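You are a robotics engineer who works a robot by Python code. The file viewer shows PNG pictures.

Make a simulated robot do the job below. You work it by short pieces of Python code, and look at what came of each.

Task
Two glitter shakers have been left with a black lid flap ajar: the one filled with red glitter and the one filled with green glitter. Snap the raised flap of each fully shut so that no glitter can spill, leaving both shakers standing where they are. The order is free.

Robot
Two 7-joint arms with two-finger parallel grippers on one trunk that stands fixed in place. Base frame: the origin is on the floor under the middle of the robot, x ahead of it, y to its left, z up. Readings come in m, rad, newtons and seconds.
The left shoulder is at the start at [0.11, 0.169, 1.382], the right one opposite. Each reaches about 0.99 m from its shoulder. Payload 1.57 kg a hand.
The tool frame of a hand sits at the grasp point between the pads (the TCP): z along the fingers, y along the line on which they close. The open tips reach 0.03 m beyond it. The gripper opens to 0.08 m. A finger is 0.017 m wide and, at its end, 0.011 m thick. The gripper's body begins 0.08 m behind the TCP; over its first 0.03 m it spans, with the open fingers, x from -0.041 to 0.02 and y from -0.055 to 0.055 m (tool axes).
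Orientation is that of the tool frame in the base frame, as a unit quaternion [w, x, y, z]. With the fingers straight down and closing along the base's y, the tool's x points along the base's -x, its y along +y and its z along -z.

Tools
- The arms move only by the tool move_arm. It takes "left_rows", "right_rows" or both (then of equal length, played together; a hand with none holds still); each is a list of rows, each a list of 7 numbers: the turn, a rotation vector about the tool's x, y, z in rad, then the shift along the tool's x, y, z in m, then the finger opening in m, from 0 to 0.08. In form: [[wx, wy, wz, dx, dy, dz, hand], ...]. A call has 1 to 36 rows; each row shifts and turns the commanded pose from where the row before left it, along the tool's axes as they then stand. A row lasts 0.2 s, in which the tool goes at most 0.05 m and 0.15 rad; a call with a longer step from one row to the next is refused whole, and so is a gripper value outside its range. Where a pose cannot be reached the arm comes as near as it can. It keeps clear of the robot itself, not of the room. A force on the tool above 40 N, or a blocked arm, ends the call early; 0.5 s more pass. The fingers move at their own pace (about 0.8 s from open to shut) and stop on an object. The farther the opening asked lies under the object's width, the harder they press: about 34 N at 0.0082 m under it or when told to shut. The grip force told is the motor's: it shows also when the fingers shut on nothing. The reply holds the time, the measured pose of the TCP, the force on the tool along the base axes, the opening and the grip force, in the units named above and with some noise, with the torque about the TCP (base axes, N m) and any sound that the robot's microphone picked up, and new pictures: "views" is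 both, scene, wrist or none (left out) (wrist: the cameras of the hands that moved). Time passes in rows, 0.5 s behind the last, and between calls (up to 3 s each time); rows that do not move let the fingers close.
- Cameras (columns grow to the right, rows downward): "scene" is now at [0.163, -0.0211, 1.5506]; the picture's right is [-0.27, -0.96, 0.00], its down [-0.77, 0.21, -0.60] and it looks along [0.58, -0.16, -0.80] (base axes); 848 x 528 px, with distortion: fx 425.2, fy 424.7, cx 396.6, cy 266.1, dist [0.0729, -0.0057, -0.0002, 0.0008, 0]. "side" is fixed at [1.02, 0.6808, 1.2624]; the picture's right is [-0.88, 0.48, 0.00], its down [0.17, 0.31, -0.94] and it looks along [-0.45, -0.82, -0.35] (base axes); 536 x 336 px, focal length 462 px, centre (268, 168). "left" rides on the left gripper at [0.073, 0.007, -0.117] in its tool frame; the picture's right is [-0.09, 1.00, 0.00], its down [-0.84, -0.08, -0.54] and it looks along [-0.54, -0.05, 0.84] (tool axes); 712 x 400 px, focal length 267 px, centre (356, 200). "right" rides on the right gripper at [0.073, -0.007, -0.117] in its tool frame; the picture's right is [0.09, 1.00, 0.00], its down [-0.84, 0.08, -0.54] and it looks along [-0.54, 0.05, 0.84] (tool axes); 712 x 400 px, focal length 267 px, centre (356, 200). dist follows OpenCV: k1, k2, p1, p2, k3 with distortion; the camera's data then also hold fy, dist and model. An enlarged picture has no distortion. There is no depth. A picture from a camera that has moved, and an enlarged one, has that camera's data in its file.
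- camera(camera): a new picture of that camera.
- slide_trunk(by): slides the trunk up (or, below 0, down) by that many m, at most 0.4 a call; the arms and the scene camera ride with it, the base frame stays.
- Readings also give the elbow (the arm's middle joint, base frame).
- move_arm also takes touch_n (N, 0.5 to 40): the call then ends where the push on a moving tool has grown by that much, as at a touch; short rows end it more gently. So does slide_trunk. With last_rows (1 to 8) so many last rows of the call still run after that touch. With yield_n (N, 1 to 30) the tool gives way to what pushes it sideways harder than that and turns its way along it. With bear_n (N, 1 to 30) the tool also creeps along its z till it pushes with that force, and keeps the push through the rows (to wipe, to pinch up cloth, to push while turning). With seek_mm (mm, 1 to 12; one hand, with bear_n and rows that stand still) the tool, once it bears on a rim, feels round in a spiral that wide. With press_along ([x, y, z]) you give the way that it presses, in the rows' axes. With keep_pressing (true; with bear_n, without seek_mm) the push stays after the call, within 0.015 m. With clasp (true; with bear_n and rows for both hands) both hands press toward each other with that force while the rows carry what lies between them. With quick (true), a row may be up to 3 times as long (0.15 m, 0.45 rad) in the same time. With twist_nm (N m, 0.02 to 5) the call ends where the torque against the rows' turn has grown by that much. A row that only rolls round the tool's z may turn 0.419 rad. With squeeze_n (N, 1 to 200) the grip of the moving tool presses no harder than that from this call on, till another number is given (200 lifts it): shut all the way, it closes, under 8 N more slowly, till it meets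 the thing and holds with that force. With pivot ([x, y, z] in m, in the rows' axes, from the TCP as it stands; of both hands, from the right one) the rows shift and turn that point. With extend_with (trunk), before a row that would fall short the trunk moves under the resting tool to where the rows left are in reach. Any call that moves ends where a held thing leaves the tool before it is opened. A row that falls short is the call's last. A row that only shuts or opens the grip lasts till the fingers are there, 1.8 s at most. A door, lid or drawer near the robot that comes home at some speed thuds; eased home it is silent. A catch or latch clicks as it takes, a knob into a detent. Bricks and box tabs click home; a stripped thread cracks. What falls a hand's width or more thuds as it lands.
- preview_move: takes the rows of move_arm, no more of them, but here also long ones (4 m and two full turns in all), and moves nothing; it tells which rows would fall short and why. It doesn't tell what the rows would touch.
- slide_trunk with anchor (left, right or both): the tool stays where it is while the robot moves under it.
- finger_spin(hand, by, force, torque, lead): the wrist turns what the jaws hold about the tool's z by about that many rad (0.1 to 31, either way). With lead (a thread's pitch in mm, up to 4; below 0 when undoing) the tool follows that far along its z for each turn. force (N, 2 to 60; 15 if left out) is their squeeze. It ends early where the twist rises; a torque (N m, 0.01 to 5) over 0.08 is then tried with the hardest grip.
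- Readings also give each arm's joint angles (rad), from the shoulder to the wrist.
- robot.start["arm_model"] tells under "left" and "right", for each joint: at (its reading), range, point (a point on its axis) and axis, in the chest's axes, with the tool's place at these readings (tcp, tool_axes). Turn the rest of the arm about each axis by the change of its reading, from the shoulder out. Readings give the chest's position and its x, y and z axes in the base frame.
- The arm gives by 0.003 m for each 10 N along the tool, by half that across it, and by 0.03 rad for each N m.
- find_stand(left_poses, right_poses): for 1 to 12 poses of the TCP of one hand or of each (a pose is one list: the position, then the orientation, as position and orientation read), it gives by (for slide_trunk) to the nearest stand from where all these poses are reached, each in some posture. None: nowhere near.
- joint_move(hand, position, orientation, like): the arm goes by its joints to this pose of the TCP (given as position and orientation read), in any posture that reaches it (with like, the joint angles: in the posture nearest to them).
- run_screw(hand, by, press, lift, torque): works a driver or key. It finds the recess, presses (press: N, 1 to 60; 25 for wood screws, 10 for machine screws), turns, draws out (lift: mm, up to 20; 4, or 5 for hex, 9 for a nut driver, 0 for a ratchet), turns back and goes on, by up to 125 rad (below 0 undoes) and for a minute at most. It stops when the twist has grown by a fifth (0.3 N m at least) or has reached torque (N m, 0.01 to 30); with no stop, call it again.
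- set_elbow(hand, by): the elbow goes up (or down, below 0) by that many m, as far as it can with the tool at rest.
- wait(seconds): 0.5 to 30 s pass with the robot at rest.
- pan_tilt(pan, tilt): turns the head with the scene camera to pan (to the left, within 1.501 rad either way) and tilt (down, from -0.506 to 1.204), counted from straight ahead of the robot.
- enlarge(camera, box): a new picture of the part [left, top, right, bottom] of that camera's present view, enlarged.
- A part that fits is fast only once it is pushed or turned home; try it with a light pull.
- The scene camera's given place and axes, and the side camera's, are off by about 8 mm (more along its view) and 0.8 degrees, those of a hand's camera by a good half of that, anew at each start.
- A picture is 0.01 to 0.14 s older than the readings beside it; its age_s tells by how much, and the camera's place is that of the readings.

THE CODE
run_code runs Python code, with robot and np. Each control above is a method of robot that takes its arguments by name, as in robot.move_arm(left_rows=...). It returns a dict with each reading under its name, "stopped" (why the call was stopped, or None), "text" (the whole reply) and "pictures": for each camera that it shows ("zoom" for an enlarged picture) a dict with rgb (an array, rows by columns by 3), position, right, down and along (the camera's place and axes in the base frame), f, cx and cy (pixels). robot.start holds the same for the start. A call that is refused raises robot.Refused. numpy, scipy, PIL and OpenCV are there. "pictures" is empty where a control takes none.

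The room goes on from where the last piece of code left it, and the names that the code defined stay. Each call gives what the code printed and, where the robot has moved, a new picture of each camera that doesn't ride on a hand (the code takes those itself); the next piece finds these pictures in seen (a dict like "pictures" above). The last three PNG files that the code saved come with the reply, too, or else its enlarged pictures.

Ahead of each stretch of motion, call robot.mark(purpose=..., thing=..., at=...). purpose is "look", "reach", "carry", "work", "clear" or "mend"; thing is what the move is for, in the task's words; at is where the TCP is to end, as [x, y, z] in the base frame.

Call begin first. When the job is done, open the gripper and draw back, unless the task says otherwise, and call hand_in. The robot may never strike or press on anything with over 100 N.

Request:
begin()

```text
The code runs in /workdir/runs/start0.
clock: 0.0
left_position: [0.6406, 0.3121, 1.1313]
left_orientation: [0.001, 0.0, 1.0, -0.001]
left_ft_force: [0.0, 0.0, 0.1]
left_moment: [-0.01, 0.04, 0.02]
left_gripper_width: 0.0798
left_gripper_force: 0.0
left_joint angles: [1.054, 0.651, -0.485, 0.079, 0.361, -0.691, 0.063]
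left_elbow: [0.4427, 0.3258, 1.3471]
right_position: [0.6882, -0.1877, 1.1054]
right_orientation: [-0.001, 0.0, 1.0, 0.0]
right_ft_force: [0.0, 0.0, 0.2]
right_moment: [-0.02, 0.0, -0.04]
right_gripper_width: 0.0801
right_gripper_force: 0.1
right_joint angles: [0.653, 0.651, -0.396, 0.024, 0.288, -0.642, 0.208]
right_elbow: [0.4947, -0.2256, 1.3454]
trunk travel left (down, up): [-0.695, 0.195]
chest position: [0.005, -0.0008, 1.2958]
chest axes: [[1.0, -0.0002, -0.0034], [0.0002, 1.0, -0.0003], [0.0034, 0.0003, 1.0]]
head pan, tilt: [-0.271, 0.92]
at 0 s; pictures: scene, side
```

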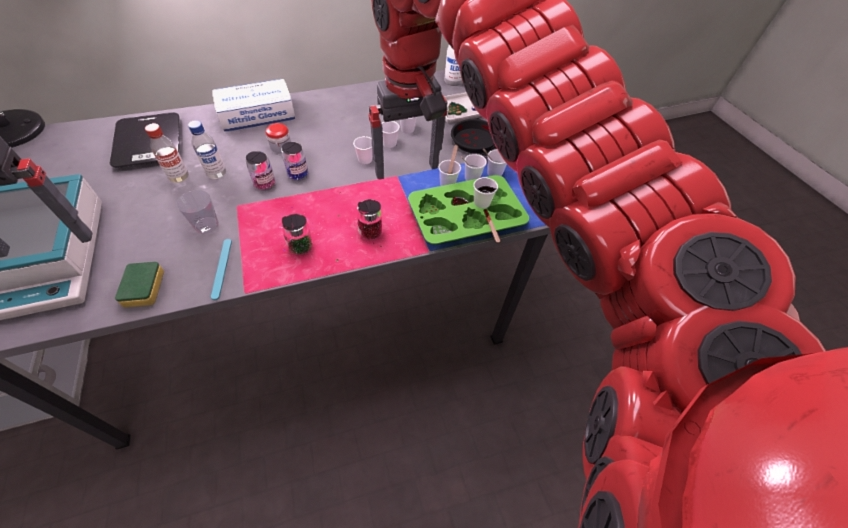

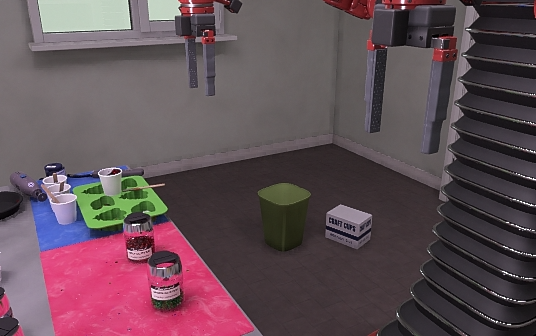

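```python
from PIL import Image
import numpy as np
def sv(p,n): Image.fromarray(np.asarray(p['rgb']).astype('uint8')).save(n)
print(robot.start.keys())
for k,p in robot.start['pictures'].items():
    print(k,{a:b for a,b in p.items() if a!='rgb'})
Z={}
Z['sg']=robot.enlarge(camera='scene',box=[265,205,335,265])['pictures']['zoom']
Z['sr']=robot.enlarge(camera='scene',box=[335,188,405,248])['pictures']['zoom']
Z['side']=robot.enlarge(camera='side',box=[100,200,220,320])['pictures']['zoom']
for k,p in Z.items():
    sv(p,k+'.png'); print(k,p['rgb'].shape,{a:b for a,b in p.items() if a!='rgb'})
print(robot.start['arm_model'])
```

```text
dict_keys(['stopped', 'text', 'clock', 'left_position', 'left_orientation', 'left_ft_force', 'left_moment', 'left_gripper_width', 'left_gripper_force', 'left_joint angles', 'left_elbow', 'right_position', 'right_orientation', 'right_ft_force', 'right_moment', 'right_gripper_width', 'right_gripper_force', 'right_joint angles', 'right_elbow', 'trunk travel left (down, up)', 'chest position', 'chest axes', 'head pan, tilt', 'pictures', 'arm_model'])
scene {'position': array([ 0.163 , -0.0211,  1.5506]), 'right': array([-0.2676, -0.9635,  0.0012]), 'down': array([-0.769 ,  0.2128, -0.6028]), 'along': array([ 0.5806, -0.1623, -0.7979]), 'f': 425.2, 'cx': 396.6, 'cy': 266.1, 'fy': 424.7, 'dist': array([ 0.0729, -0.0057, -0.0002,  0.0008,  0.    ]), 'model': 'radial', 'age_s': 0.028}
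right {'position': array([ 0.6148, -0.1949,  1.2232]), 'right': array([-9.370e-02,  9.956e-01, -8.000e-04]), 'down': array([0.8374, 0.0792, 0.541 ]), 'along': array([ 0.5387,  0.05  , -0.841 ]), 'f': 267.2, 'cx': 356.0, 'cy': 200.0, 'age_s': 0.056}
left {'position': array([0.5686, 0.3197, 1.248 ]), 'right': array([ 9.230e-02,  9.957e-01, -4.000e-04]), 'down': array([ 0.8365, -0.0773,  0.5425]), 'along': array([ 0.5402, -0.0505, -0.8401]), 'f': 267.2, 'cx': 356.0, 'cy': 200.0, 'age_s': 0.042}
side {'position': array([1.02  , 0.6808, 1.2624]), 'right': array([-0.8751,  0.4839,  0.    ]), 'down': array([ 0.1694,  0.3062, -0.9368]), 'along': array([-0.4533, -0.8198, -0.35  ]), 'f': 461.6, 'cx': 268.0, 'cy': 168.0, 'age_s': 0.054}
sg (527, 848, 3) {'position': array([ 0.163 , -0.0211,  1.5506]), 'right': array([-0.2676, -0.9635,  0.0012]), 'down': array([-0.769 ,  0.2128, -0.6028]), 'along': array([ 0.5806, -0.1623, -0.7979]), 'f': 3743.6, 'cx': 1270.1, 'cy': 536.6, 'age_s': 0.028}
sr (527, 848, 3) {'position': array([ 0.163 , -0.0211,  1.5506]), 'right': array([-0.2676, -0.9635,  0.0012]), 'down': array([-0.769 ,  0.2128, -0.6028]), 'along': array([ 0.5806, -0.1623, -0.7979]), 'f': 3738.5, 'cx': 657.6, 'cy': 685.8, 'age_s': 0.028}
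side (336, 536, 3) {'position': array([1.02  , 0.6808, 1.2624]), 'right': array([-0.8751,  0.4839,  0.    ]), 'down': array([ 0.1694,  0.3062, -0.9368]), 'along': array([-0.4533, -0.8198, -0.35  ]), 'f': 1292.4, 'cx': 570.4, 'cy': -89.6, 'age_s': 0.054}
{'left': {'at': [1.05488, 0.65083, -0.48573, 0.07889, 0.36128, -0.69167, 0.06318], 'range': [[-2.46091, 2.46091], [-0.41888, 0.64577], [-0.62832, 0.62832], [-0.29671, 0.64577], [-2.86234, 2.86234], [-0.68068, 0.68068], [-3.00197, 3.00197]], 'point': [[0.1053, 0.1689, 0.086], [0.1504, 0.2476, -0.0599], [0.2233, 0.3219, -0.0192], [0.4405, 0.324, 0.0545], [0.4906, 0.3209, 0.0828], [0.6316, 0.3119, 0.0553], [0.6322, 0.3119, -0.0047]], 'axis': [[-0.0034, -0.0003, 1.0], [2.6096, -1.4798, 0.0083], [-0.374, -0.6491, 1.8544], [0.4554, -3.7786, -1.2307], [-0.8696, 0.055, -0.4907], [-0.1899, -2.994, 0.0008], [-0.0087, 0.0008, 1.0]], 'slides': [False, False, False, False, False, False, False], 'tcp': [0.6335, 0.3117, -0.1597], 'tool_axes': [[-1.0, 0.0002, -0.0087], [0.0002, 1.0, -0.0008], [0.0087, -0.0008, -1.0]]}, 'right': {'at': [0.65206, 0.65153, -0.39654, 0.02461, 0.28868, -0.64298, 0.20735], 'range': [[-2.46091, 2.46091], [-0.41888, 0.64577], [-0.62832, 0.62832], [-0.29671, 0.64577], [-2.86234, 2.86234], [-0.68068, 0.68068], [-3.00197, 3.00197]], 'point': [[0.1053, -0.1698, 0.0859], [0.1777, -0.2247, -0.0599], [0.2726, -0.2693, -0.0182], [0.4883, -0.2279, 0.0509], [0.541, -0.2168, 0.0714], [0.6791, -0.1878, 0.029], [0.6794, -0.1877, -0.031]], 'axis': [[0.0034, 0.0003, -1.0], [-1.8203, -2.3846, -0.007], [0.6016, -0.4538, -1.8526], [0.3937, -3.8349, 1.0672], [0.9145, 0.1929, 0.3557], [0.6183, -2.9356, 0.0021], [0.0056, 0.0005, -1.0]], 'slides': [False, False, False, False, False, False, False], 'tcp': [0.6803, -0.1877, -0.186], 'tool_axes':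 [[-1.0, -0.0003, -0.0056], [-0.0003, 1.0, 0.0005], [0.0056, 0.0005, -1.0]]}}
at 0 s; pictures: sg.png, sr.png, side.png
```

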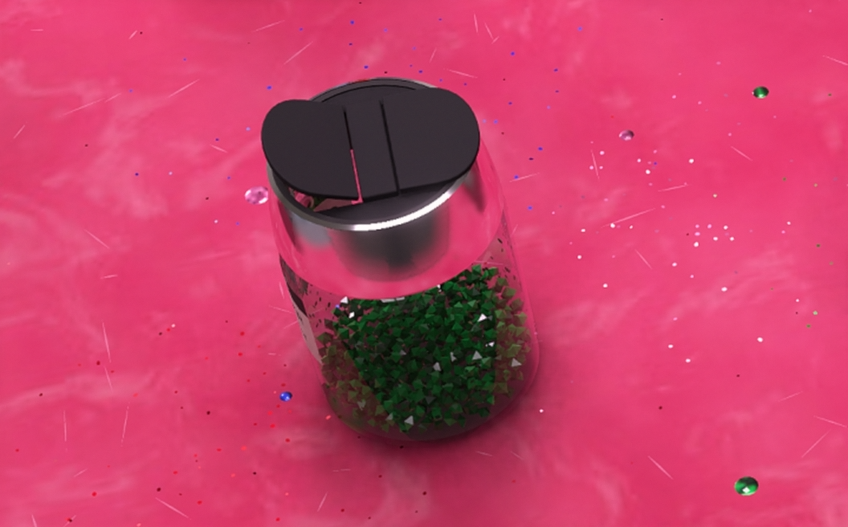

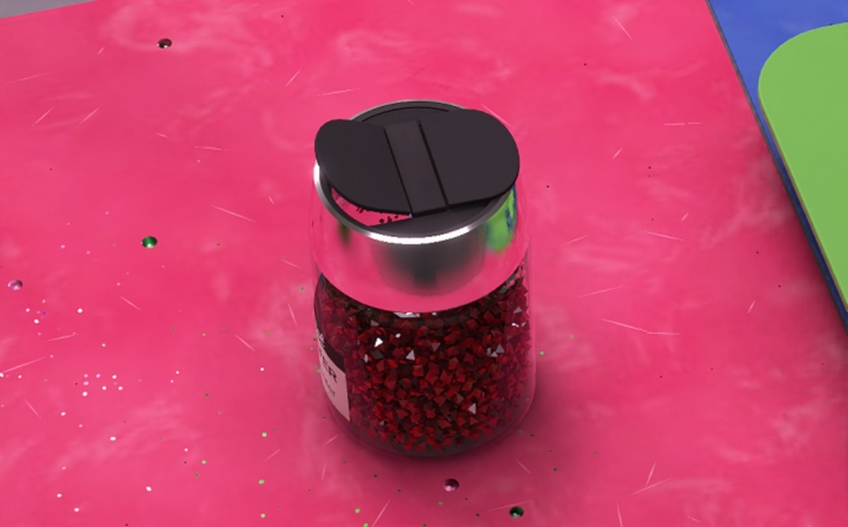

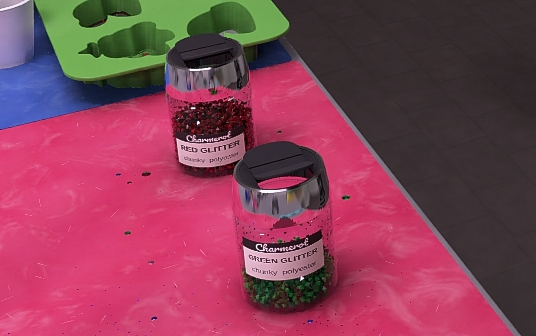

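```python
Z['dg']=robot.enlarge(camera='side',box=[140,243,190,283])['pictures']['zoom']
Z['dr']=robot.enlarge(camera='side',box=[114,203,164,243])['pictures']['zoom']
for k in ['dg','dr']:
    p=Z[k]; print(k,p['rgb'].shape,{a:b for a,b in p.items() if a!='rgb'})
Image.fromarray(np.vstack([Z['dg']['rgb'],Z['dr']['rgb']])).resize((1072,1344),Image.LANCZOS).save('d.png')
L=robot.camera(camera='left')['pictures']['left'];R=robot.camera(camera='right')['pictures']['right']
sv(L,'L.png');sv(R,'R.png')
```

```text
dg (336, 536, 3) {'position': array([1.02  , 0.6808, 1.2624]), 'right': array([-0.8751,  0.4839,  0.    ]), 'down': array([ 0.1694,  0.3062, -0.9368]), 'along': array([-0.4533, -0.8198, -0.35  ]), 'f': 3877.2, 'cx': 1133.2, 'cy': -630.0, 'age_s': 0.054}
dr (336, 536, 3) {'position': array([1.02  , 0.6808, 1.2624]), 'right': array([-0.8751,  0.4839,  0.    ]), 'down': array([ 0.1694,  0.3062, -0.9368]), 'along': array([-0.4533, -0.8198, -0.35  ]), 'f': 3877.2, 'cx': 1351.6, 'cy': -294.0, 'age_s': 0.054}
at 0 s; pictures: d.png, L.png, R.png
```

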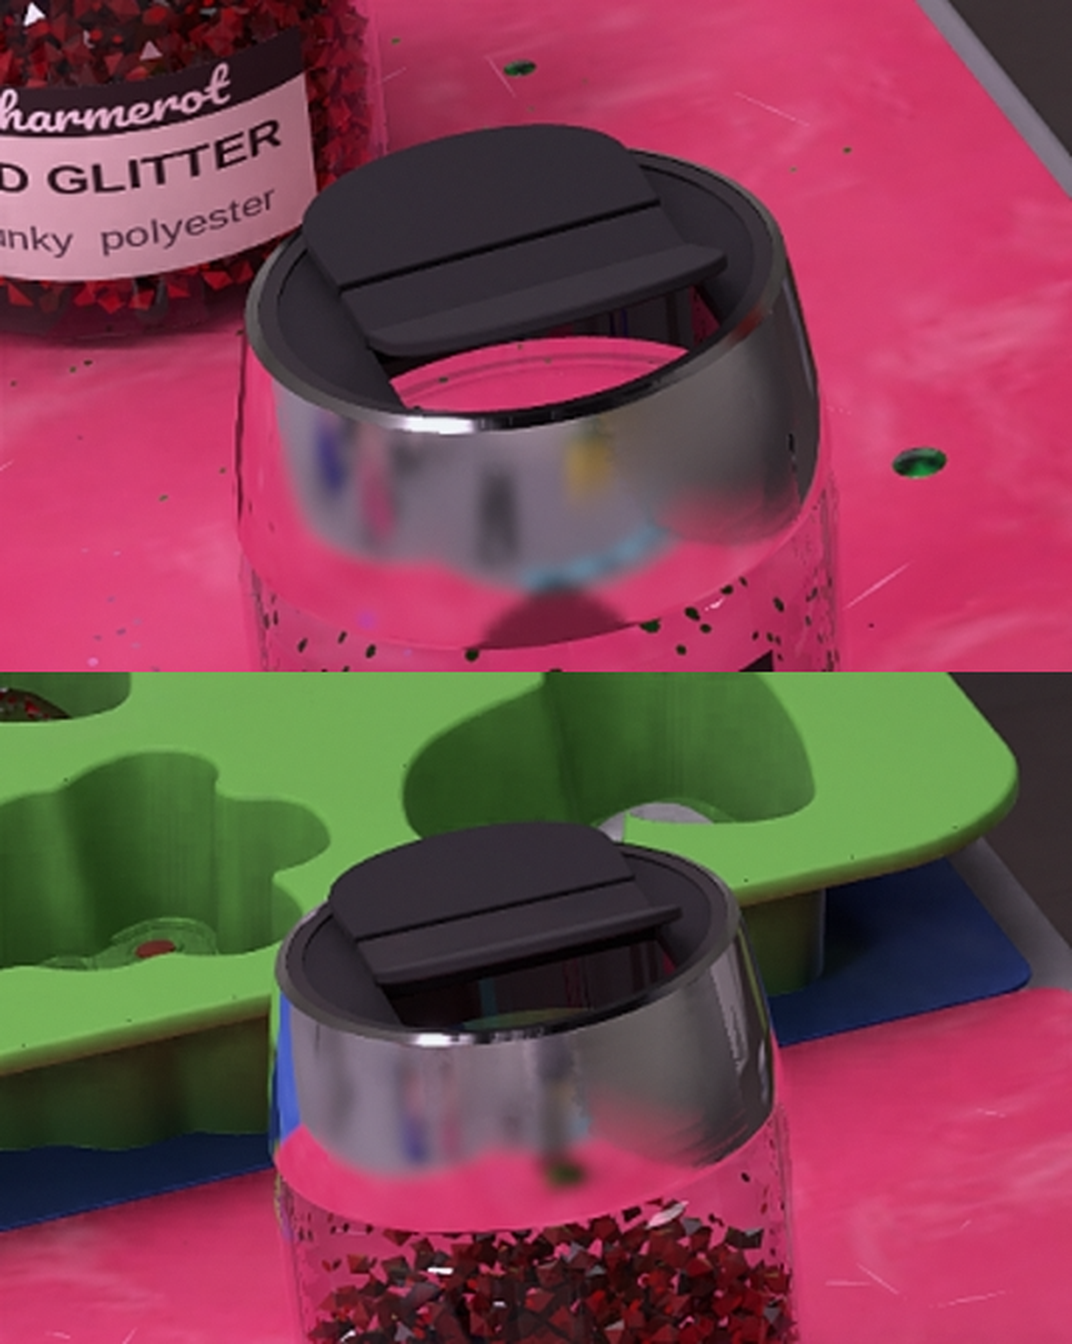

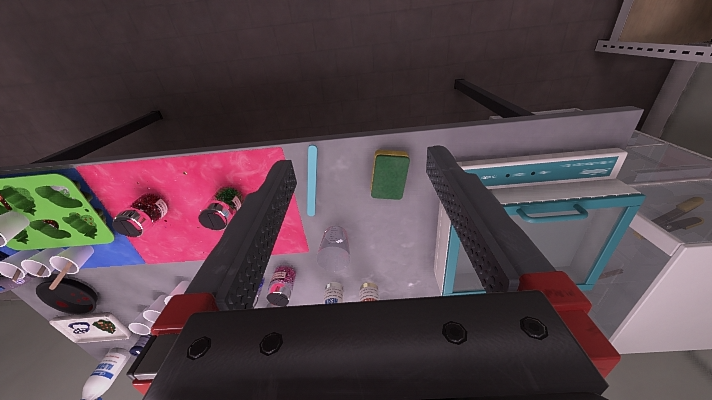

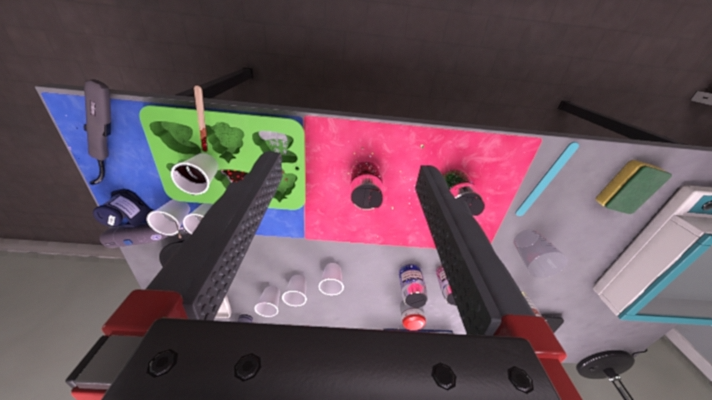

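```python
Z['Rr']=robot.enlarge(camera='right',box=[330,155,405,215])['pictures']['zoom']
Z['Rg']=robot.enlarge(camera='right',box=[425,162,500,222])['pictures']['zoom']
Z['Lr']=robot.enlarge(camera='left',box=[103,185,178,245])['pictures']['zoom']
Z['Lg']=robot.enlarge(camera='left',box=[183,178,258,238])['pictures']['zoom']
for k in ['Rr','Rg','Lr','Lg']:
    p=Z[k]; print(k,p['rgb'].shape,{a:b for a,b in p.items() if a!='rgb'})
Image.fromarray(np.vstack([Z['Rr']['rgb'],Z['Rg']['rgb']])).save('Rz.png')
Image.fromarray(np.vstack([Z['Lr']['rgb'],Z['Lg']['rgb']])).save('Lz.png')
```

```text
Rr (400, 712, 3) {'position': array([ 0.6148, -0.1949,  1.2232]), 'right': array([-9.370e-02,  9.956e-01, -8.000e-04]), 'down': array([0.8374, 0.0792, 0.541 ]), 'along': array([ 0.5387,  0.05  , -0.841 ]), 'f': 1781.6, 'cx': 279.3, 'cy': 300.0, 'age_s': 0.056}
Rg (400, 712, 3) {'position': array([ 0.6148, -0.1949,  1.2232]), 'right': array([-9.370e-02,  9.956e-01, -8.000e-04]), 'down': array([0.8374, 0.0792, 0.541 ]), 'along': array([ 0.5387,  0.05  , -0.841 ]), 'f': 1781.6, 'cx': -354.0, 'cy': 253.3, 'age_s': 0.056}
Lr (400, 712, 3) {'position': array([0.5686, 0.3197, 1.248 ]), 'right': array([ 9.230e-02,  9.957e-01, -4.000e-04]), 'down': array([ 0.8365, -0.0773,  0.5425]), 'along': array([ 0.5402, -0.0505, -0.8401]), 'f': 1781.6, 'cx': 1792.7, 'cy': 100.0, 'age_s': 0.042}
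Lg (400, 712, 3) {'position': array([0.5686, 0.3197, 1.248 ]), 'right': array([ 9.230e-02,  9.957e-01, -4.000e-04]), 'down': array([ 0.8365, -0.0773,  0.5425]), 'along': array([ 0.5402, -0.0505, -0.8401]), 'f': 1781.6, 'cx': 1259.3, 'cy': 146.7, 'age_s': 0.042}
at 0 s; pictures: Rz.png, Lz.png
```

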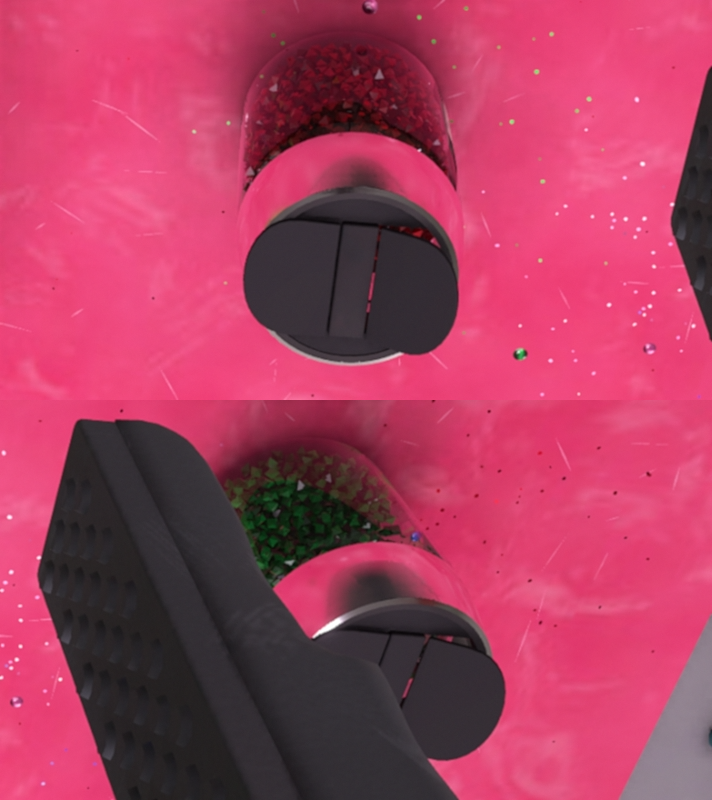

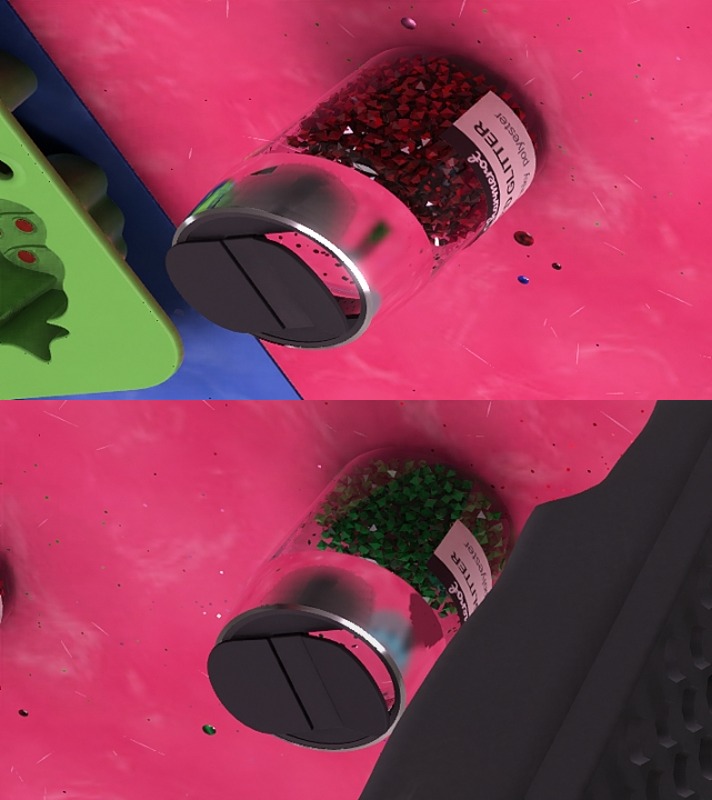

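```python
from scipy.optimize import least_squares
from scipy.spatial.transform import Rotation as Rot
cam_of={'sg':'scene','sr':'scene','dg':'side','dr':'side','Rr':'right','Rg':'right','Lr':'left','Lg':'left'}
obs={
'rA':{'sr':(448,208),'Rr':(343,224),'Lr':(221,239),'dr':(317.5,103)},
'rB':{'sr':(419,121),'Rr':(329,334),'Lr':(286,328),'dr':(178.5,133.5)},
'rC':{'sr':(413,214),'Rr':(380,227)},
'rD':{'sr':(385,126),'Rr':(366,338)},
'gA':{'sg':(399,193),'Rg':(391,233),'Lg':(268,238),'dg':(329.5,101)},
'gB':{'sg':(381,100),'Lg':(312,330),'dg':(170.5,144.5)},
'gC':{'sg':(361,199),'Rg':(430,236)},
'm1':{'sr':(150,242),'sg':(761,92),'Rr':(520,354),'Lg':(209,329)},
'm2':{'sr':(15,285),'sg':(626,134),'Rr':(650,349),'Rg':(16,302)},
'm3':{'sg':(286,396),'Rg':(415,137)},
'm4':{'sr':(451,485),'Rr':(370,7),'Lr':(408,22)},
'm5':{'sr':(164,43),'Lg':(23,312),'Lr':(557,266)},
'm6':{'sg':(746,486),'dg':(459,231)},
'm7':{'sr':(516,512),'dg':(259.5,34)},
}
def Rm(p): return np.array([p['right'],p['down'],p['along']])
def ray(p,uv):
    d=Rm(p).T@np.array([(uv[0]-p['cx'])/p['f'],(uv[1]-p['cy'])/p['f'],1]);return np.array(p['position']),d/np.linalg.norm(d)
def tri(o):
    A=np.zeros((3,3));b=np.zeros(3)
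    for k,uv in o.items():
        c,d=ray(Z[k],uv);M=np.eye(3)-np.outer(d,d);A+=M;b+=M@c
    return np.linalg.solve(A,b)
def proj(p,X,e=np.zeros(6)):
    v=Rm(p)@(np.asarray(X)-p['position']); v=Rot.from_rotvec(e[3:]).apply(v-e[:3])
    return np.array([p['cx']+p['f']*v[0]/v[2],p['cy']+p['f']*v[1]/v[2]])
cams=['scene','side','right','left']
sig={'scene':[.004,.004,.007]+[.008]*3,'side':[.004,.004,.007]+[.008]*3,'right':[.0025,.0025,.004]+[.005]*3,'left':[.0025,.0025,.004]+[.005]*3}
def BA(obs,extra=None):
    names=list(obs)
    x0=np.concatenate([np.zeros(24)]+[tri(obs[n]) for n in names])
    def res(x):
        E={c:x[6*i:6*i+6] for i,c in enumerate(cams)};r=[]
        P={n:x[24+3*i:27+3*i] for i,n in enumerate(names)}
        for c in cams:r+=list(E[c]/sig[c])
        for n in names:
            for k,uv in obs[n].items(): r+=list((proj(Z[k],P[n],E[cam_of[k]])-uv)/1.5)
        if extra: r+=list(extra(E,P))
        return np.array(r)
    s=least_squares(res,x0,x_scale=.001)
    C=np.linalg.inv(s.jac.T@s.jac);sd=np.sqrt(np.diag(C))
    E={c:s.x[6*i:6*i+6] for i,c in enumerate(cams)};P={n:s.x[24+3*i:27+3*i] for i,n in enumerate(names)}
    print('cost',s.cost,'maxres',np.abs(s.fun).max())
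    for c in cams:print(c,E[c].round(4))
    for i,n in enumerate(names):print(n,P[n].round(4),sd[24+3*i:27+3*i].round(4),tri(obs[n]).round(4))
    return E,P
E,P=BA(obs)
```

```text
cost 3639.38154176932 maxres 56.565338077840046
scene [ 0.0024 -0.0104  0.0367  0.0141 -0.005   0.0045]
side [-0.0123  0.0113 -0.0121 -0.0061 -0.0297 -0.0396]
right [ 0.0036 -0.0013  0.0109 -0.0047  0.0073  0.0067]
left [-0.0026 -0.005  -0.0363  0.0124 -0.0132  0.0007]
rA [ 0.8235 -0.1598  0.8559] [0.003  0.0026 0.004 ] [ 0.8338 -0.1554  0.8501]
rB [ 0.8559 -0.1598  0.8557] [0.0032 0.0026 0.004 ] [ 0.8665 -0.1553  0.85  ]
rC [ 0.8302 -0.1505  0.8444] [0.0032 0.0026 0.0042] [ 0.8351 -0.1467  0.8483]
rD [ 0.8612 -0.1503  0.8454] [0.0034 0.0026 0.0043] [ 0.8678 -0.1465  0.8487]
gA [0.8283 0.0056 0.8471] [0.0028 0.0022 0.0037] [0.8331 0.0154 0.8498]
gB [0.8614 0.0057 0.8478] [0.0029 0.0023 0.0037] [0.8649 0.0186 0.8531]
gC [0.8272 0.0148 0.8464] [0.003  0.0022 0.0038] [0.838  0.0268 0.8435]
m1 [ 0.9203 -0.0926  0.7601] [0.0037 0.0027 0.0047] [ 0.9294 -0.0847  0.7591]
m2 [ 0.9144 -0.0531  0.7574] [0.0038 0.0026 0.0048] [ 0.9263 -0.0448  0.7556]
m3 [0.8444 0.0482 0.7598] [0.0033 0.0024 0.0045] [0.855  0.0615 0.7558]
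m4 [ 0.8059 -0.1527  0.7688] [0.0031 0.0027 0.0045] [ 0.8156 -0.1478  0.7586]
m5 [ 0.8773 -0.0966  0.8427] [0.0032 0.0025 0.004 ] [ 0.873  -0.081   0.8439]
m6 [ 0.7804 -0.0619  0.7635] [0.0029 0.0024 0.0043] [ 0.7866 -0.0526  0.7704]
m7 [ 0.7908 -0.1656  0.7688] [0.0031 0.0028 0.0045] [ 0.8003 -0.16    0.7706]
at 0 s; pictures: none, as the robot has not moved
```

```python
obs['m5'].pop('Lr')
E,P=BA(obs)
for n in obs:
    print(n,{k:(proj(Z[k],P[n],E[cam_of[k]])-uv).round(1).tolist() for k,uv in obs[n].items()})
```

```text
cost 2761.2519983998773 maxres 51.26633753358942
scene [ 0.0021 -0.0106  0.0321  0.0138 -0.0051  0.0029]
side [-0.0107  0.0106 -0.0103 -0.0044 -0.0255 -0.0351]
right [ 0.003  -0.0011  0.0095 -0.0031  0.0064  0.0053]
left [-0.0021 -0.0049 -0.0322  0.0117 -0.0118  0.0004]
rA [ 0.8255 -0.1598  0.8543] [0.003  0.0026 0.004 ] [ 0.8338 -0.1554  0.8501]
rB [ 0.8579 -0.1598  0.8541] [0.0032 0.0026 0.004 ] [ 0.8665 -0.1553  0.85  ]
rC [ 0.8309 -0.1505  0.8452] [0.0032 0.0026 0.0042] [ 0.8351 -0.1467  0.8483]
rD [ 0.862  -0.1503  0.8462] [0.0034 0.0026 0.0043] [ 0.8678 -0.1465  0.8487]
gA [0.8296 0.0065 0.8467] [0.0029 0.0022 0.0037] [0.8331 0.0154 0.8498]
gB [0.8627 0.0066 0.8473] [0.003  0.0023 0.0037] [0.8649 0.0186 0.8531]
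gC [0.8284 0.0155 0.8469] [0.003  0.0022 0.0038] [0.838  0.0268 0.8435]
m1 [ 0.922  -0.0923  0.7595] [0.0037 0.0027 0.0047] [ 0.9294 -0.0847  0.7591]
m2 [ 0.9157 -0.0527  0.7578] [0.0038 0.0026 0.0048] [ 0.9263 -0.0448  0.7556]
m3 [0.8457 0.0492 0.76  ] [0.0033 0.0024 0.0045] [0.855  0.0615 0.7558]
m4 [ 0.8074 -0.1525  0.7672] [0.0031 0.0027 0.0045] [ 0.8156 -0.1478  0.7586]
m5 [ 0.8848 -0.0979  0.8444] [0.0033 0.0025 0.004 ] [ 0.8786 -0.0836  0.8505]
m6 [ 0.7819 -0.0613  0.7628] [0.0029 0.0025 0.0043] [ 0.7866 -0.0526  0.7704]
m7 [ 0.7927 -0.1657  0.7674] [0.0031 0.0028 0.0046] [ 0.8003 -0.16    0.7706]
rA {'sr': [4.6, -11.4], 'Rr': [1.6, -0.9], 'Lr': [6.9, -12.5], 'dr': [-0.0, -3.6]}
rB {'sr': [3.1, -14.1], 'Rr': [0.5, 3.8], 'Lr': [3.4, -17.0], 'dr': [2.8, 0.6]}
rC {'sr': [-0.3, -0.2], 'Rr': [-0.2, -0.2]}
rD {'sr': [-1.3, -1.0], 'Rr': [-0.9, -1.3]}
gA {'sg': [-2.5, -5.9], 'Rg': [-0.2, 1.7], 'Lg': [-2.1, -11.2], 'dg': [-1.6, 0.7]}
gB {'sg': [-3.5, -11.1], 'Lg': [-3.9, -14.3], 'dg': [-0.9, 2.2]}
gC {'sg': [-1.3, -1.6], 'Rg': [-0.8, -1.9]}
m1 {'sr': [-0.6, -6.0], 'sg': [0.3, -5.8], 'Rr': [-0.5, 3.3], 'Lg': [1.5, -19.0]}
m2 {'sr': [-0.9, -1.2], 'sg': [-0.3, 0.0], 'Rr': [-0.8, -1.0], 'Rg': [-0.1, -0.7]}
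m3 {'sg': [-0.9, -1.0], 'Rg': [-0.7, -1.4]}
m4 {'sr': [3.1, -5.1], 'Rr': [2.2, -1.6], 'Lr': [2.3, -3.4]}
m5 {'sr': [0.7, 63.9], 'Lg': [-8.5, 76.9]}
m6 {'sg': [-0.6, 1.4], 'dg': [-1.1, -0.7]}
m7 {'sr': [0.4, -1.2], 'dg': [1.0, 0.7]}
at 0 s; pictures: none, as the robot has not moved
```

```python
obs.pop('m5')
E,P=BA(obs)
for n in obs:
    print(n,{k:(proj(Z[k],P[n],E[cam_of[k]])-uv).round(1).tolist() for k,uv in obs[n].items()})
```

```text
cost 4.179156178465891 maxres 0.7997108827428787
scene [ 0.0004 -0.0008  0.003   0.0054 -0.0053 -0.0017]
side [ 0.0011  0.0013 -0.0056  0.0061 -0.0033  0.0005]
right [ 0.0005 -0.0004  0.0002  0.0017 -0.0019  0.0032]
left [-0.0012  0.0003 -0.0014  0.0011  0.0036 -0.0012]
rA [ 0.833  -0.1577  0.8461] [0.0031 0.0026 0.004 ] [ 0.8338 -0.1554  0.8501]
rB [ 0.8658 -0.1576  0.8461] [0.0032 0.0026 0.004 ] [ 0.8665 -0.1553  0.85  ]
rC [ 0.8332 -0.1485  0.8461] [0.0032 0.0026 0.0042] [ 0.8351 -0.1467  0.8483]
rD [ 0.8644 -0.1483  0.8482] [0.0034 0.0026 0.0043] [ 0.8678 -0.1465  0.8487]
gA [0.8324 0.0136 0.8459] [0.0029 0.0022 0.0037] [0.8331 0.0154 0.8498]
gB [0.8651 0.0136 0.846 ] [0.003  0.0023 0.0037] [0.8649 0.0186 0.8531]
gC [0.8318 0.023  0.8469] [0.003  0.0022 0.0038] [0.838  0.0268 0.8435]
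m1 [ 0.9252 -0.088   0.7594] [0.0037 0.0027 0.0047] [ 0.9294 -0.0847  0.7591]
m2 [ 0.9194 -0.0476  0.7592] [0.0038 0.0026 0.0048] [ 0.9263 -0.0448  0.7556]
m3 [0.8491 0.0576 0.7593] [0.0033 0.0024 0.0045] [0.855  0.0615 0.7558]
m4 [ 0.8125 -0.1499  0.7601] [0.0031 0.0027 0.0045] [ 0.8156 -0.1478  0.7586]
m6 [ 0.785  -0.0564  0.7599] [0.0029 0.0025 0.0044] [ 0.7866 -0.0526  0.7704]
m7 [ 0.7987 -0.1646  0.7599] [0.0031 0.0028 0.0046] [ 0.8003 -0.16    0.7706]
rA {'sr': [0.3, -0.2], 'Rr': [0.1, -0.3], 'Lr': [0.4, 0.2], 'dr': [0.1, -0.2]}
rB {'sr': [-0.9, 0.2], 'Rr': [-0.5, 0.4], 'Lr': [-0.6, -0.6], 'dr': [-0.2, 0.1]}
rC {'sr': [0.5, 0.3], 'Rr': [0.4, 0.4]}
rD {'sr': [-0.4, -0.3], 'Rr': [-0.3, -0.4]}
gA {'sg': [-0.1, -0.7], 'Rg': [0.0, -0.5], 'Lg': [-0.4, 0.4], 'dg': [0.3, 0.5]}
gB {'sg': [0.0, 0.5], 'Lg': [0.5, -0.2], 'dg': [-0.4, -0.5]}
gC {'sg': [-0.1, -0.1], 'Rg': [-0.1, -0.2]}
m1 {'sr': [-0.3, 0.1], 'sg': [0.5, 0.2], 'Rr': [0.1, 0.3], 'Lg': [-0.0, 0.1]}
m2 {'sr': [-0.2, -0.5], 'sg': [0.4, 0.8], 'Rr': [-0.3, 0.0], 'Rg': [0.4, 0.3]}
m3 {'sg': [-0.1, -0.2], 'Rg': [-0.1, -0.2]}
m4 {'sr': [0.4, 0.3], 'Rr': [0.3, 0.2], 'Lr': [-0.0, 0.2]}
m6 {'sg': [0.2, -0.4], 'dg': [0.3, 0.2]}
m7 {'sr': [-0.0, 0.1], 'dg': [-0.1, -0.1]}
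at 0 s; pictures: none, as the robot has not moved
```

```python
Z['fl']=robot.enlarge(camera='side',box=[345,85,465,165])['pictures']['zoom']
Z['fr']=robot.enlarge(camera='side',box=[165,55,240,105])['pictures']['zoom']
Z['fs']=robot.enlarge(camera='scene',box=[355,125,465,190])['pictures']['zoom']
Image.fromarray(np.vstack([Z['fl']['rgb'],Z['fr']['rgb']])).resize((1072,1344),Image.LANCZOS).save('f.png')
sv(Z['fs'],'fs.png')
Z['oth']=robot.enlarge(camera='scene',box=[230,115,330,200])['pictures']['zoom'];sv(Z['oth'],'oth.png')
def rayE(k,uv):
    p=Z[k];e=E[cam_of[k]]
    v=np.array([(uv[0]-p['cx'])/p['f'],(uv[1]-p['cy'])/p['f'],1])
    d=Rm(p).T@Rot.from_rotvec(e[3:]).inv().apply(v);return p['position']+Rm(p).T@e[:3],d/np.linalg.norm(d)
def onz(k,uv,z):
    c,d=rayE(k,uv);return c+d*(z-c[2])/d[2]
print('closed tip red',onz('Rr',(244,272),.846),'rim',onz('Rr',(358,187),.844),onz('Rr',(340,365),.844))
print('base near edge red',onz('sr',(440,458),.760),'green',onz('sg',(425,441),.760))
Z['L0']=L;cam_of['L0']='left'
for uv in [(300,140),(500,120),(640,110),(460,165),(625,150)]: print(uv,onz('L0',uv,.758))
def q_of(Rmat):
    q=Rot.from_matrix(Rmat).as_quat();return [q[3],q[0],q[1],q[2]]
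R0=np.diag([-1.,1,-1])
for pitch in [0,10,20,30]:
  for roll in [0,-10]:
    Rt=Rot.from_euler('x',roll,degrees=True).as_matrix()@Rot.from_euler('y',-pitch,degrees=True).as_matrix()@R0
    ps=[list(np.array([.849,y,z])-Rt[:,2]*.03)+q_of(Rt) for y in(-.146,.025) for z in(.84,.89)]
    r=robot.find_stand(right_poses=ps);print(pitch,roll,Rt[:,2].round(2),r['text'])
```

```text
closed tip red [ 0.84933373 -0.18062568  0.846     ] rim [ 0.8235984  -0.15507752  0.844     ] [ 0.8764467  -0.15332617  0.844     ]
base near edge red [ 0.82293262 -0.14932546  0.76      ] green [0.82290433 0.02345778 0.76      ]
(300, 140) [0.73836138 0.19320652 0.758     ]
(500, 120) [0.73536845 0.56614125 0.758     ]
(640, 110) [0.74072724 0.81215032 0.758     ]
(460, 165) [0.82041268 0.50369194 0.758     ]
(625, 150) [0.81797655 0.81957679 0.758     ]
0 0 [ 0.  0. -1.] by: None
0 -10 [ 0.   -0.17 -0.98] by: None
10 0 [ 0.17  0.   -0.98] by: None
10 -10 [ 0.17 -0.17 -0.97] by: None
20 0 [ 0.34  0.   -0.94] by: None
20 -10 [ 0.34 -0.16 -0.93] by: None
30 0 [ 0.5   0.   -0.87] by: None
30 -10 [ 0.5  -0.15 -0.85] by: None
at 0 s; pictures: scene, side, f.png, fs.png, oth.png
```

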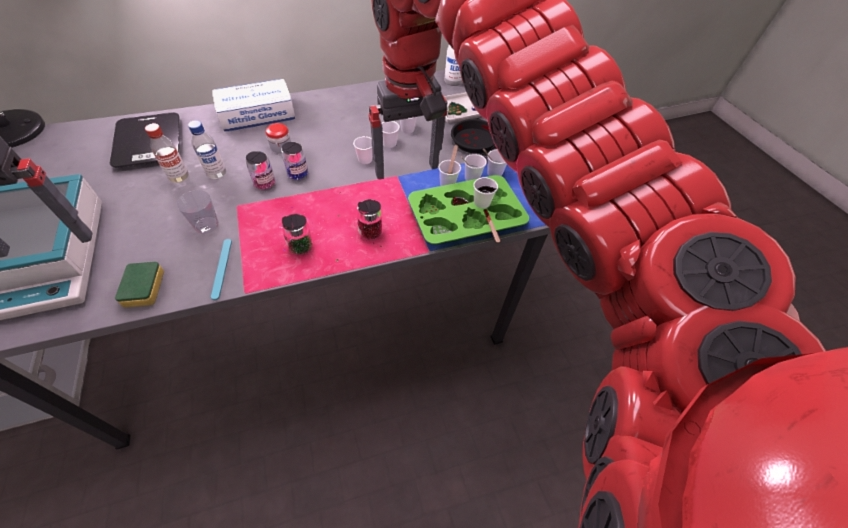

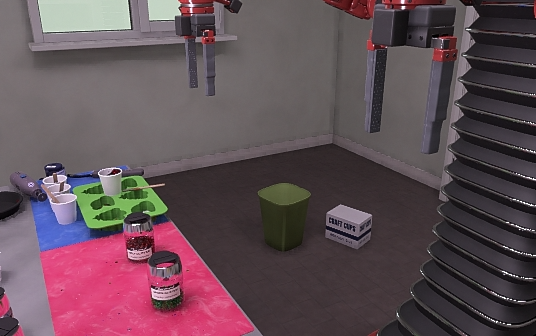

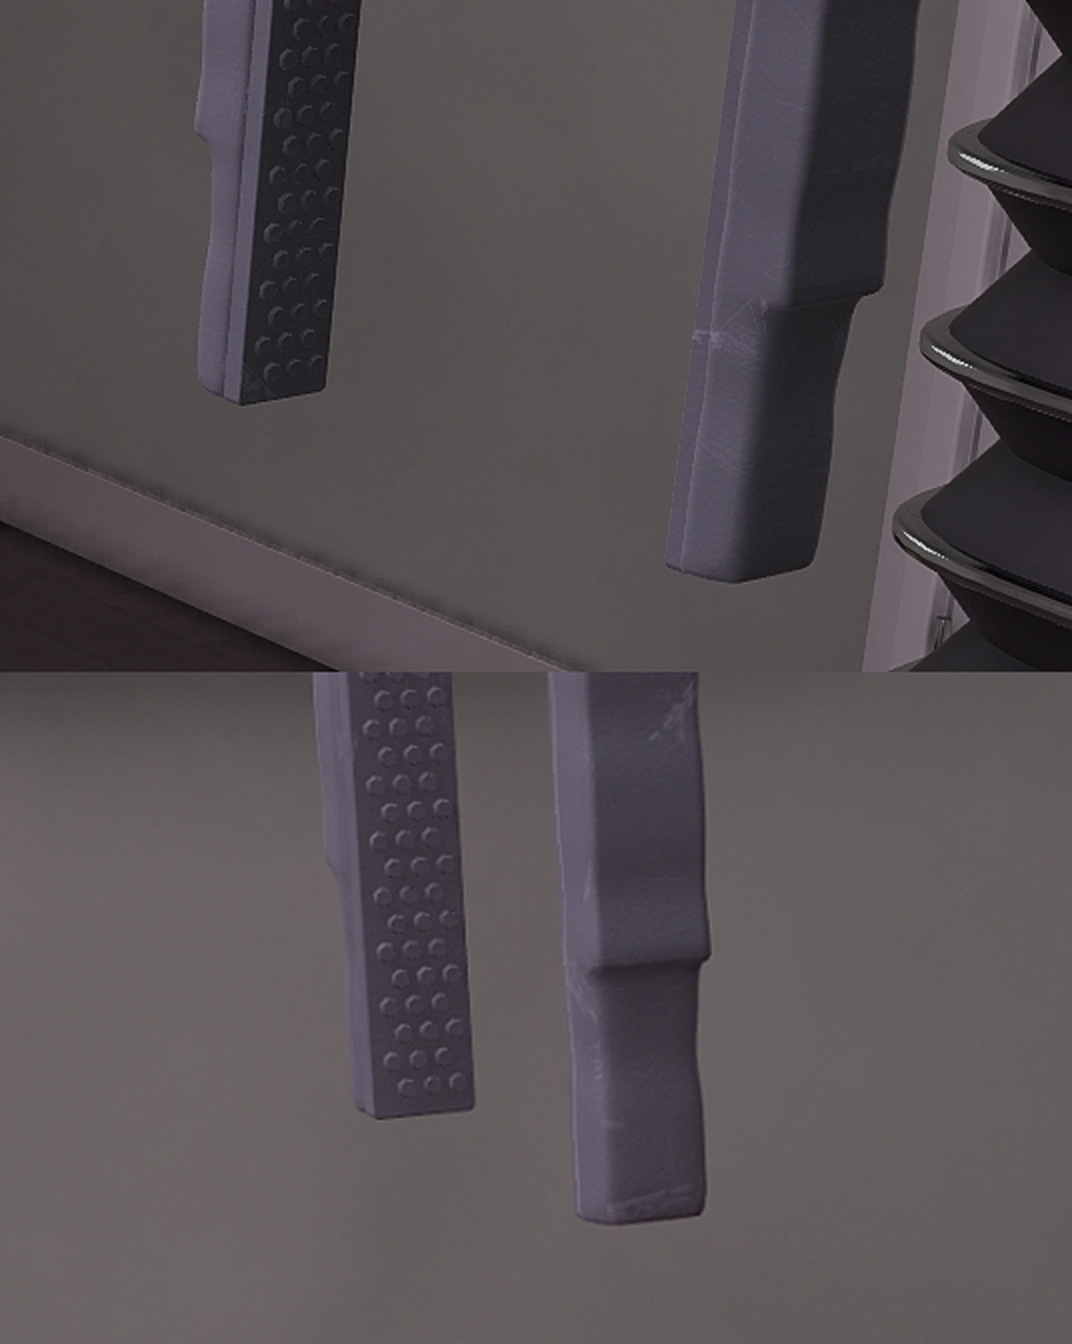

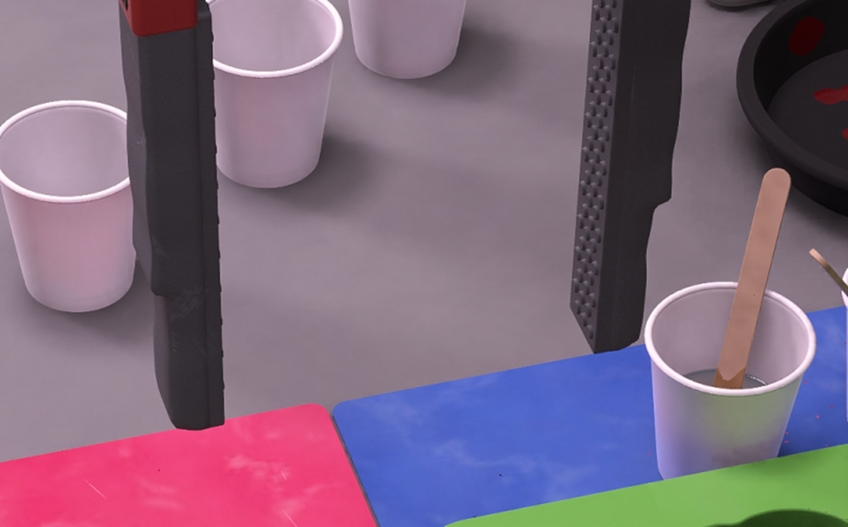

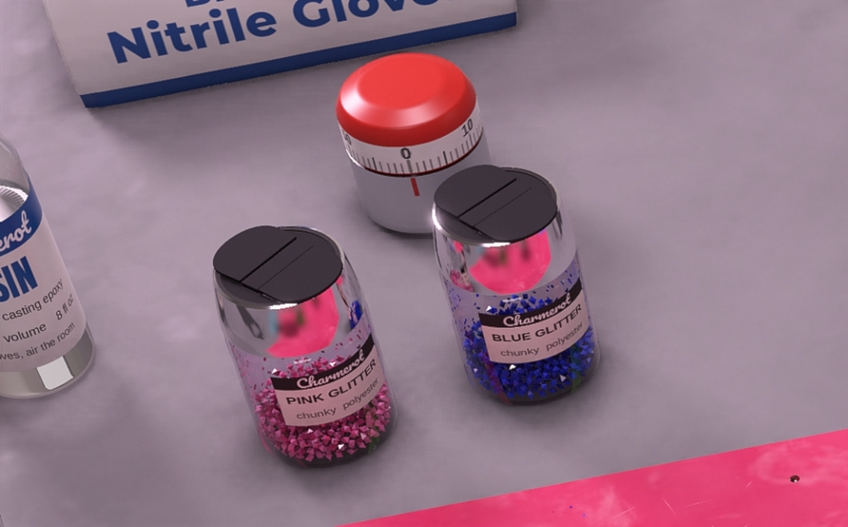

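```python
AM=robot.start['arm_model']
ch0=np.array(robot.start['chest position']);chA=np.array(robot.start['chest axes']).T
def fk(h,q):
    m=AM[h];Rr=np.eye(3);t=np.zeros(3)
    for i in range(7):
        Ri=Rot.from_rotvec(np.array(m['axis'][i])*(q[i]-m['at'][i])).as_matrix();p=np.array(m['point'][i])
        t=t+Rr@(p-Ri@p);Rr=Rr@Ri
    return ch0+chA@(Rr@np.array(m['tcp'])+t), chA@Rr@np.array(m['tool_axes']).T
print(fk('right',AM['right']['at']))
for h in ['right','left']:
 for y in (-.146,.025):
  for pitch in [0,10,20,30,40,50,60]:
    Rt=Rot.from_euler('y',-pitch,degrees=True).as_matrix()@R0
    ps=[list(np.array([.849,y,z])-Rt[:,2]*.03)+q_of(Rt) for z in(.843,.875)]
    r=robot.find_stand(**{h+'_poses':ps});print(h,y,pitch,r['text'])
```

```text
(array([ 0.68463006, -0.18869186,  1.10754329]), array([[-1.00001910e+00, -9.83000000e-05,  2.20010000e-03],
       [-1.01680000e-04,  1.00000021e+00,  1.98880000e-04],
       [-2.19991000e-03,  2.01020000e-04, -1.00001919e+00]]))
right -0.146 0 by: None
right -0.146 10 by: None
right -0.146 20 by: None
right -0.146 30 by: -0.2
right -0.146 40 by: -0.2
right -0.146 50 by: -0.1
right -0.146 60 by: -0.1
right 0.025 0 by: None
right 0.025 10 by: None
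right 0.025 20 by: None
right 0.025 30 by: None
right 0.025 40 by: -0.3
right 0.025 50 by: -0.2
right 0.025 60 by: -0.2
left -0.146 0 by: None
left -0.146 10 by: None
left -0.146 20 by: None
left -0.146 30 by: None
left -0.146 40 by: None
left -0.146 50 by: None
left -0.146 60 by: None
left 0.025 0 by: None
left 0.025 10 by: None
left 0.025 20 by: None
left 0.025 30 by: -0.2
left 0.025 40 by: -0.2
left 0.025 50 by: -0.2
left 0.025 60 by: -0.2
at 0 s; pictures: scene, side
```

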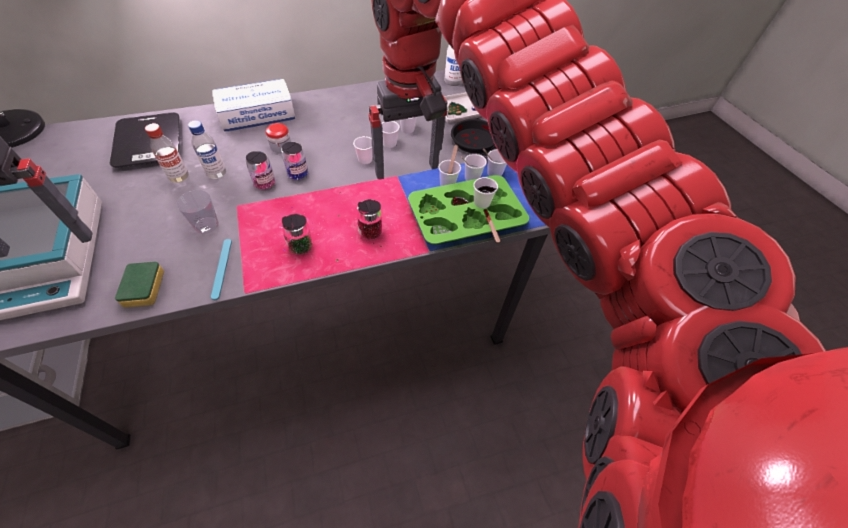

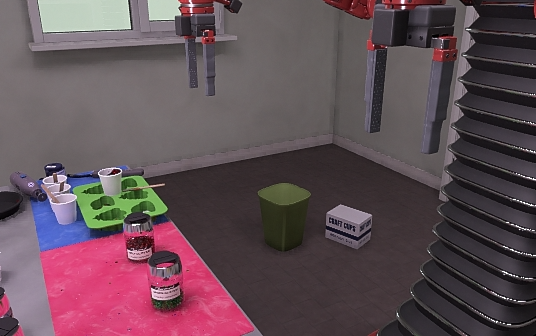

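```python
def Rq(q): return Rot.from_quat([q[1],q[2],q[3],q[0]]).as_matrix()
def ik(h,p,Rt,dz,q0=None):
    m=AM[h];lo,hi=np.array(m['range']).T
    q0=np.clip(m['at'] if q0 is None else q0,lo+1e-3,hi-1e-3)
    def r(q):
        pp,RR=fk(h,q);return np.concatenate([(pp+[0,0,dz]-p)*100,Rot.from_matrix(Rt.T@RR).as_rotvec()*20,.01*(q-q0)])
    s=least_squares(r,q0,bounds=(lo,hi));return s.x,np.abs(s.fun[:6]).max()
TIP=np.array([.0085,0,.03])   # lowest edge of the shut fingertips when leaned forward
def ori(pitch,yaw,roll):
    return (Rot.from_euler('x',roll,degrees=True)*Rot.from_euler('z',yaw,degrees=True)*Rot.from_euler('y',-pitch,degrees=True)).as_matrix()@R0
def rows_through(p0,Ra,poses,g):
    rows=[];p=np.array(p0);Rc=Ra
    for i,(pn,Rn) in enumerate(poses):
        rows.append(list(Rot.from_matrix(Rc.T@Rn).as_rotvec())+list(Rc.T@(pn-p))+[g[i] if hasattr(g,'__len__') else g]);p=pn;Rc=Rn
    return [[float(v) for v in r] for r in rows]
p0=np.array(robot.start['right_position']);Ra=Rq(robot.start['right_orientation'])
for pitch in (40,45,50):
  for dz in (-.2,):
    Rr_=ori(pitch,0,-6);Rg_=ori(pitch,5,-6)
    way=[(np.array([.85,-.144,.875])-Rr_@TIP,Rr_),(np.array([.852,-.144,.838])-Rr_@TIP,Rr_),(np.array([.85,-.144,.88])-Rr_@TIP,Rr_),(np.array([.85,.027,.88])-Rg_@TIP,Rg_),(np.array([.852,.027,.838])-Rg_@TIP,Rg_)]
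    q=None
    for p,Rt in way:
        q,e=ik('right',p,Rt,dz,q);print(pitch,dz,q.round(2),round(e,3))
    print(robot.preview_move(right_rows=rows_through(p0+[0,0,dz],Ra,way,0.))['text'])
print(Rr_.round(3))
# fingertip corners as a check of the camera fit
cam_of.update(fs='scene',fr='side',fl='side')
pl=np.array(robot.start['left_position']);Rl=Rq(robot.start['left_orientation'])
for k,pp,RR in(('fs',p0,Ra),('fr',p0,Ra),('fl',pl,Rl)):
    for sx in(-1,1):
        for sy in(-1,1):
            print(k,sx,sy,proj(Z[k],pp+RR@[sx*.0085,sy*.04,.03],E[cam_of[k]]).round(1))
```

```text
40 -0.2 [ 0.47  0.6  -0.4   0.03 -0.16 -0.4   0.34] 0.0
40 -0.2 [ 0.45  0.57 -0.39  0.02 -0.23 -0.38  0.36] 0.0
40 -0.2 [ 0.47  0.6  -0.4   0.03 -0.16 -0.41  0.33] 0.0
40 -0.2 [-0.09  0.54 -0.19  0.11 -0.29 -0.48  0.28] 0.0
40 -0.2 [-0.11  0.51 -0.18  0.12 -0.32 -0.46  0.29] 0.0
every row is in reach
45 -0.2 [ 0.53  0.62 -0.45 -0.01 -0.19 -0.34  0.44] 0.0
45 -0.2 [ 0.5   0.58 -0.44 -0.02 -0.29 -0.31  0.48] 0.0
45 -0.2 [ 0.54  0.62 -0.46 -0.   -0.18 -0.35  0.43] 0.0
45 -0.2 [ 0.12  0.55 -0.35  0.08 -0.38 -0.44  0.44] 0.0
45 -0.2 [ 0.1   0.52 -0.34  0.08 -0.44 -0.41  0.46] 0.0
every row is in reach
50 -0.2 [ 0.59  0.62 -0.51 -0.03 -0.27 -0.29  0.57] 0.0
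50 -0.2 [ 0.57  0.58 -0.51 -0.03 -0.42 -0.27  0.63] 0.0
50 -0.2 [ 0.62  0.62 -0.53 -0.01 -0.26 -0.31  0.55] 0.0
50 -0.2 [ 0.23  0.55 -0.44  0.06 -0.47 -0.39  0.57] 0.0
50 -0.2 [ 0.21  0.52 -0.43  0.06 -0.56 -0.37  0.59] 0.0
every row is in reach
[[-0.643  0.     0.766]
 [-0.08   0.995 -0.067]
 [-0.762 -0.105 -0.639]]
fs -1 -1 [555.6 316. ]
fs -1 1 [200.9 381.6]
fs 1 -1 [580.3 366. ]
fs 1 1 [221.  433.5]
fr -1 -1 [189.1 226.6]
fr -1 1 [286.1 274. ]
fr 1 -1 [240.9 221.4]
fr 1 1 [340.7 268.1]
fl -1 -1 [117.2 205. ]
fl -1 1 [323.4 283.4]
fl 1 -1 [161.7 197.2]
fl 1 1 [370.5 273.4]
at 0 s; pictures: scene, side
```

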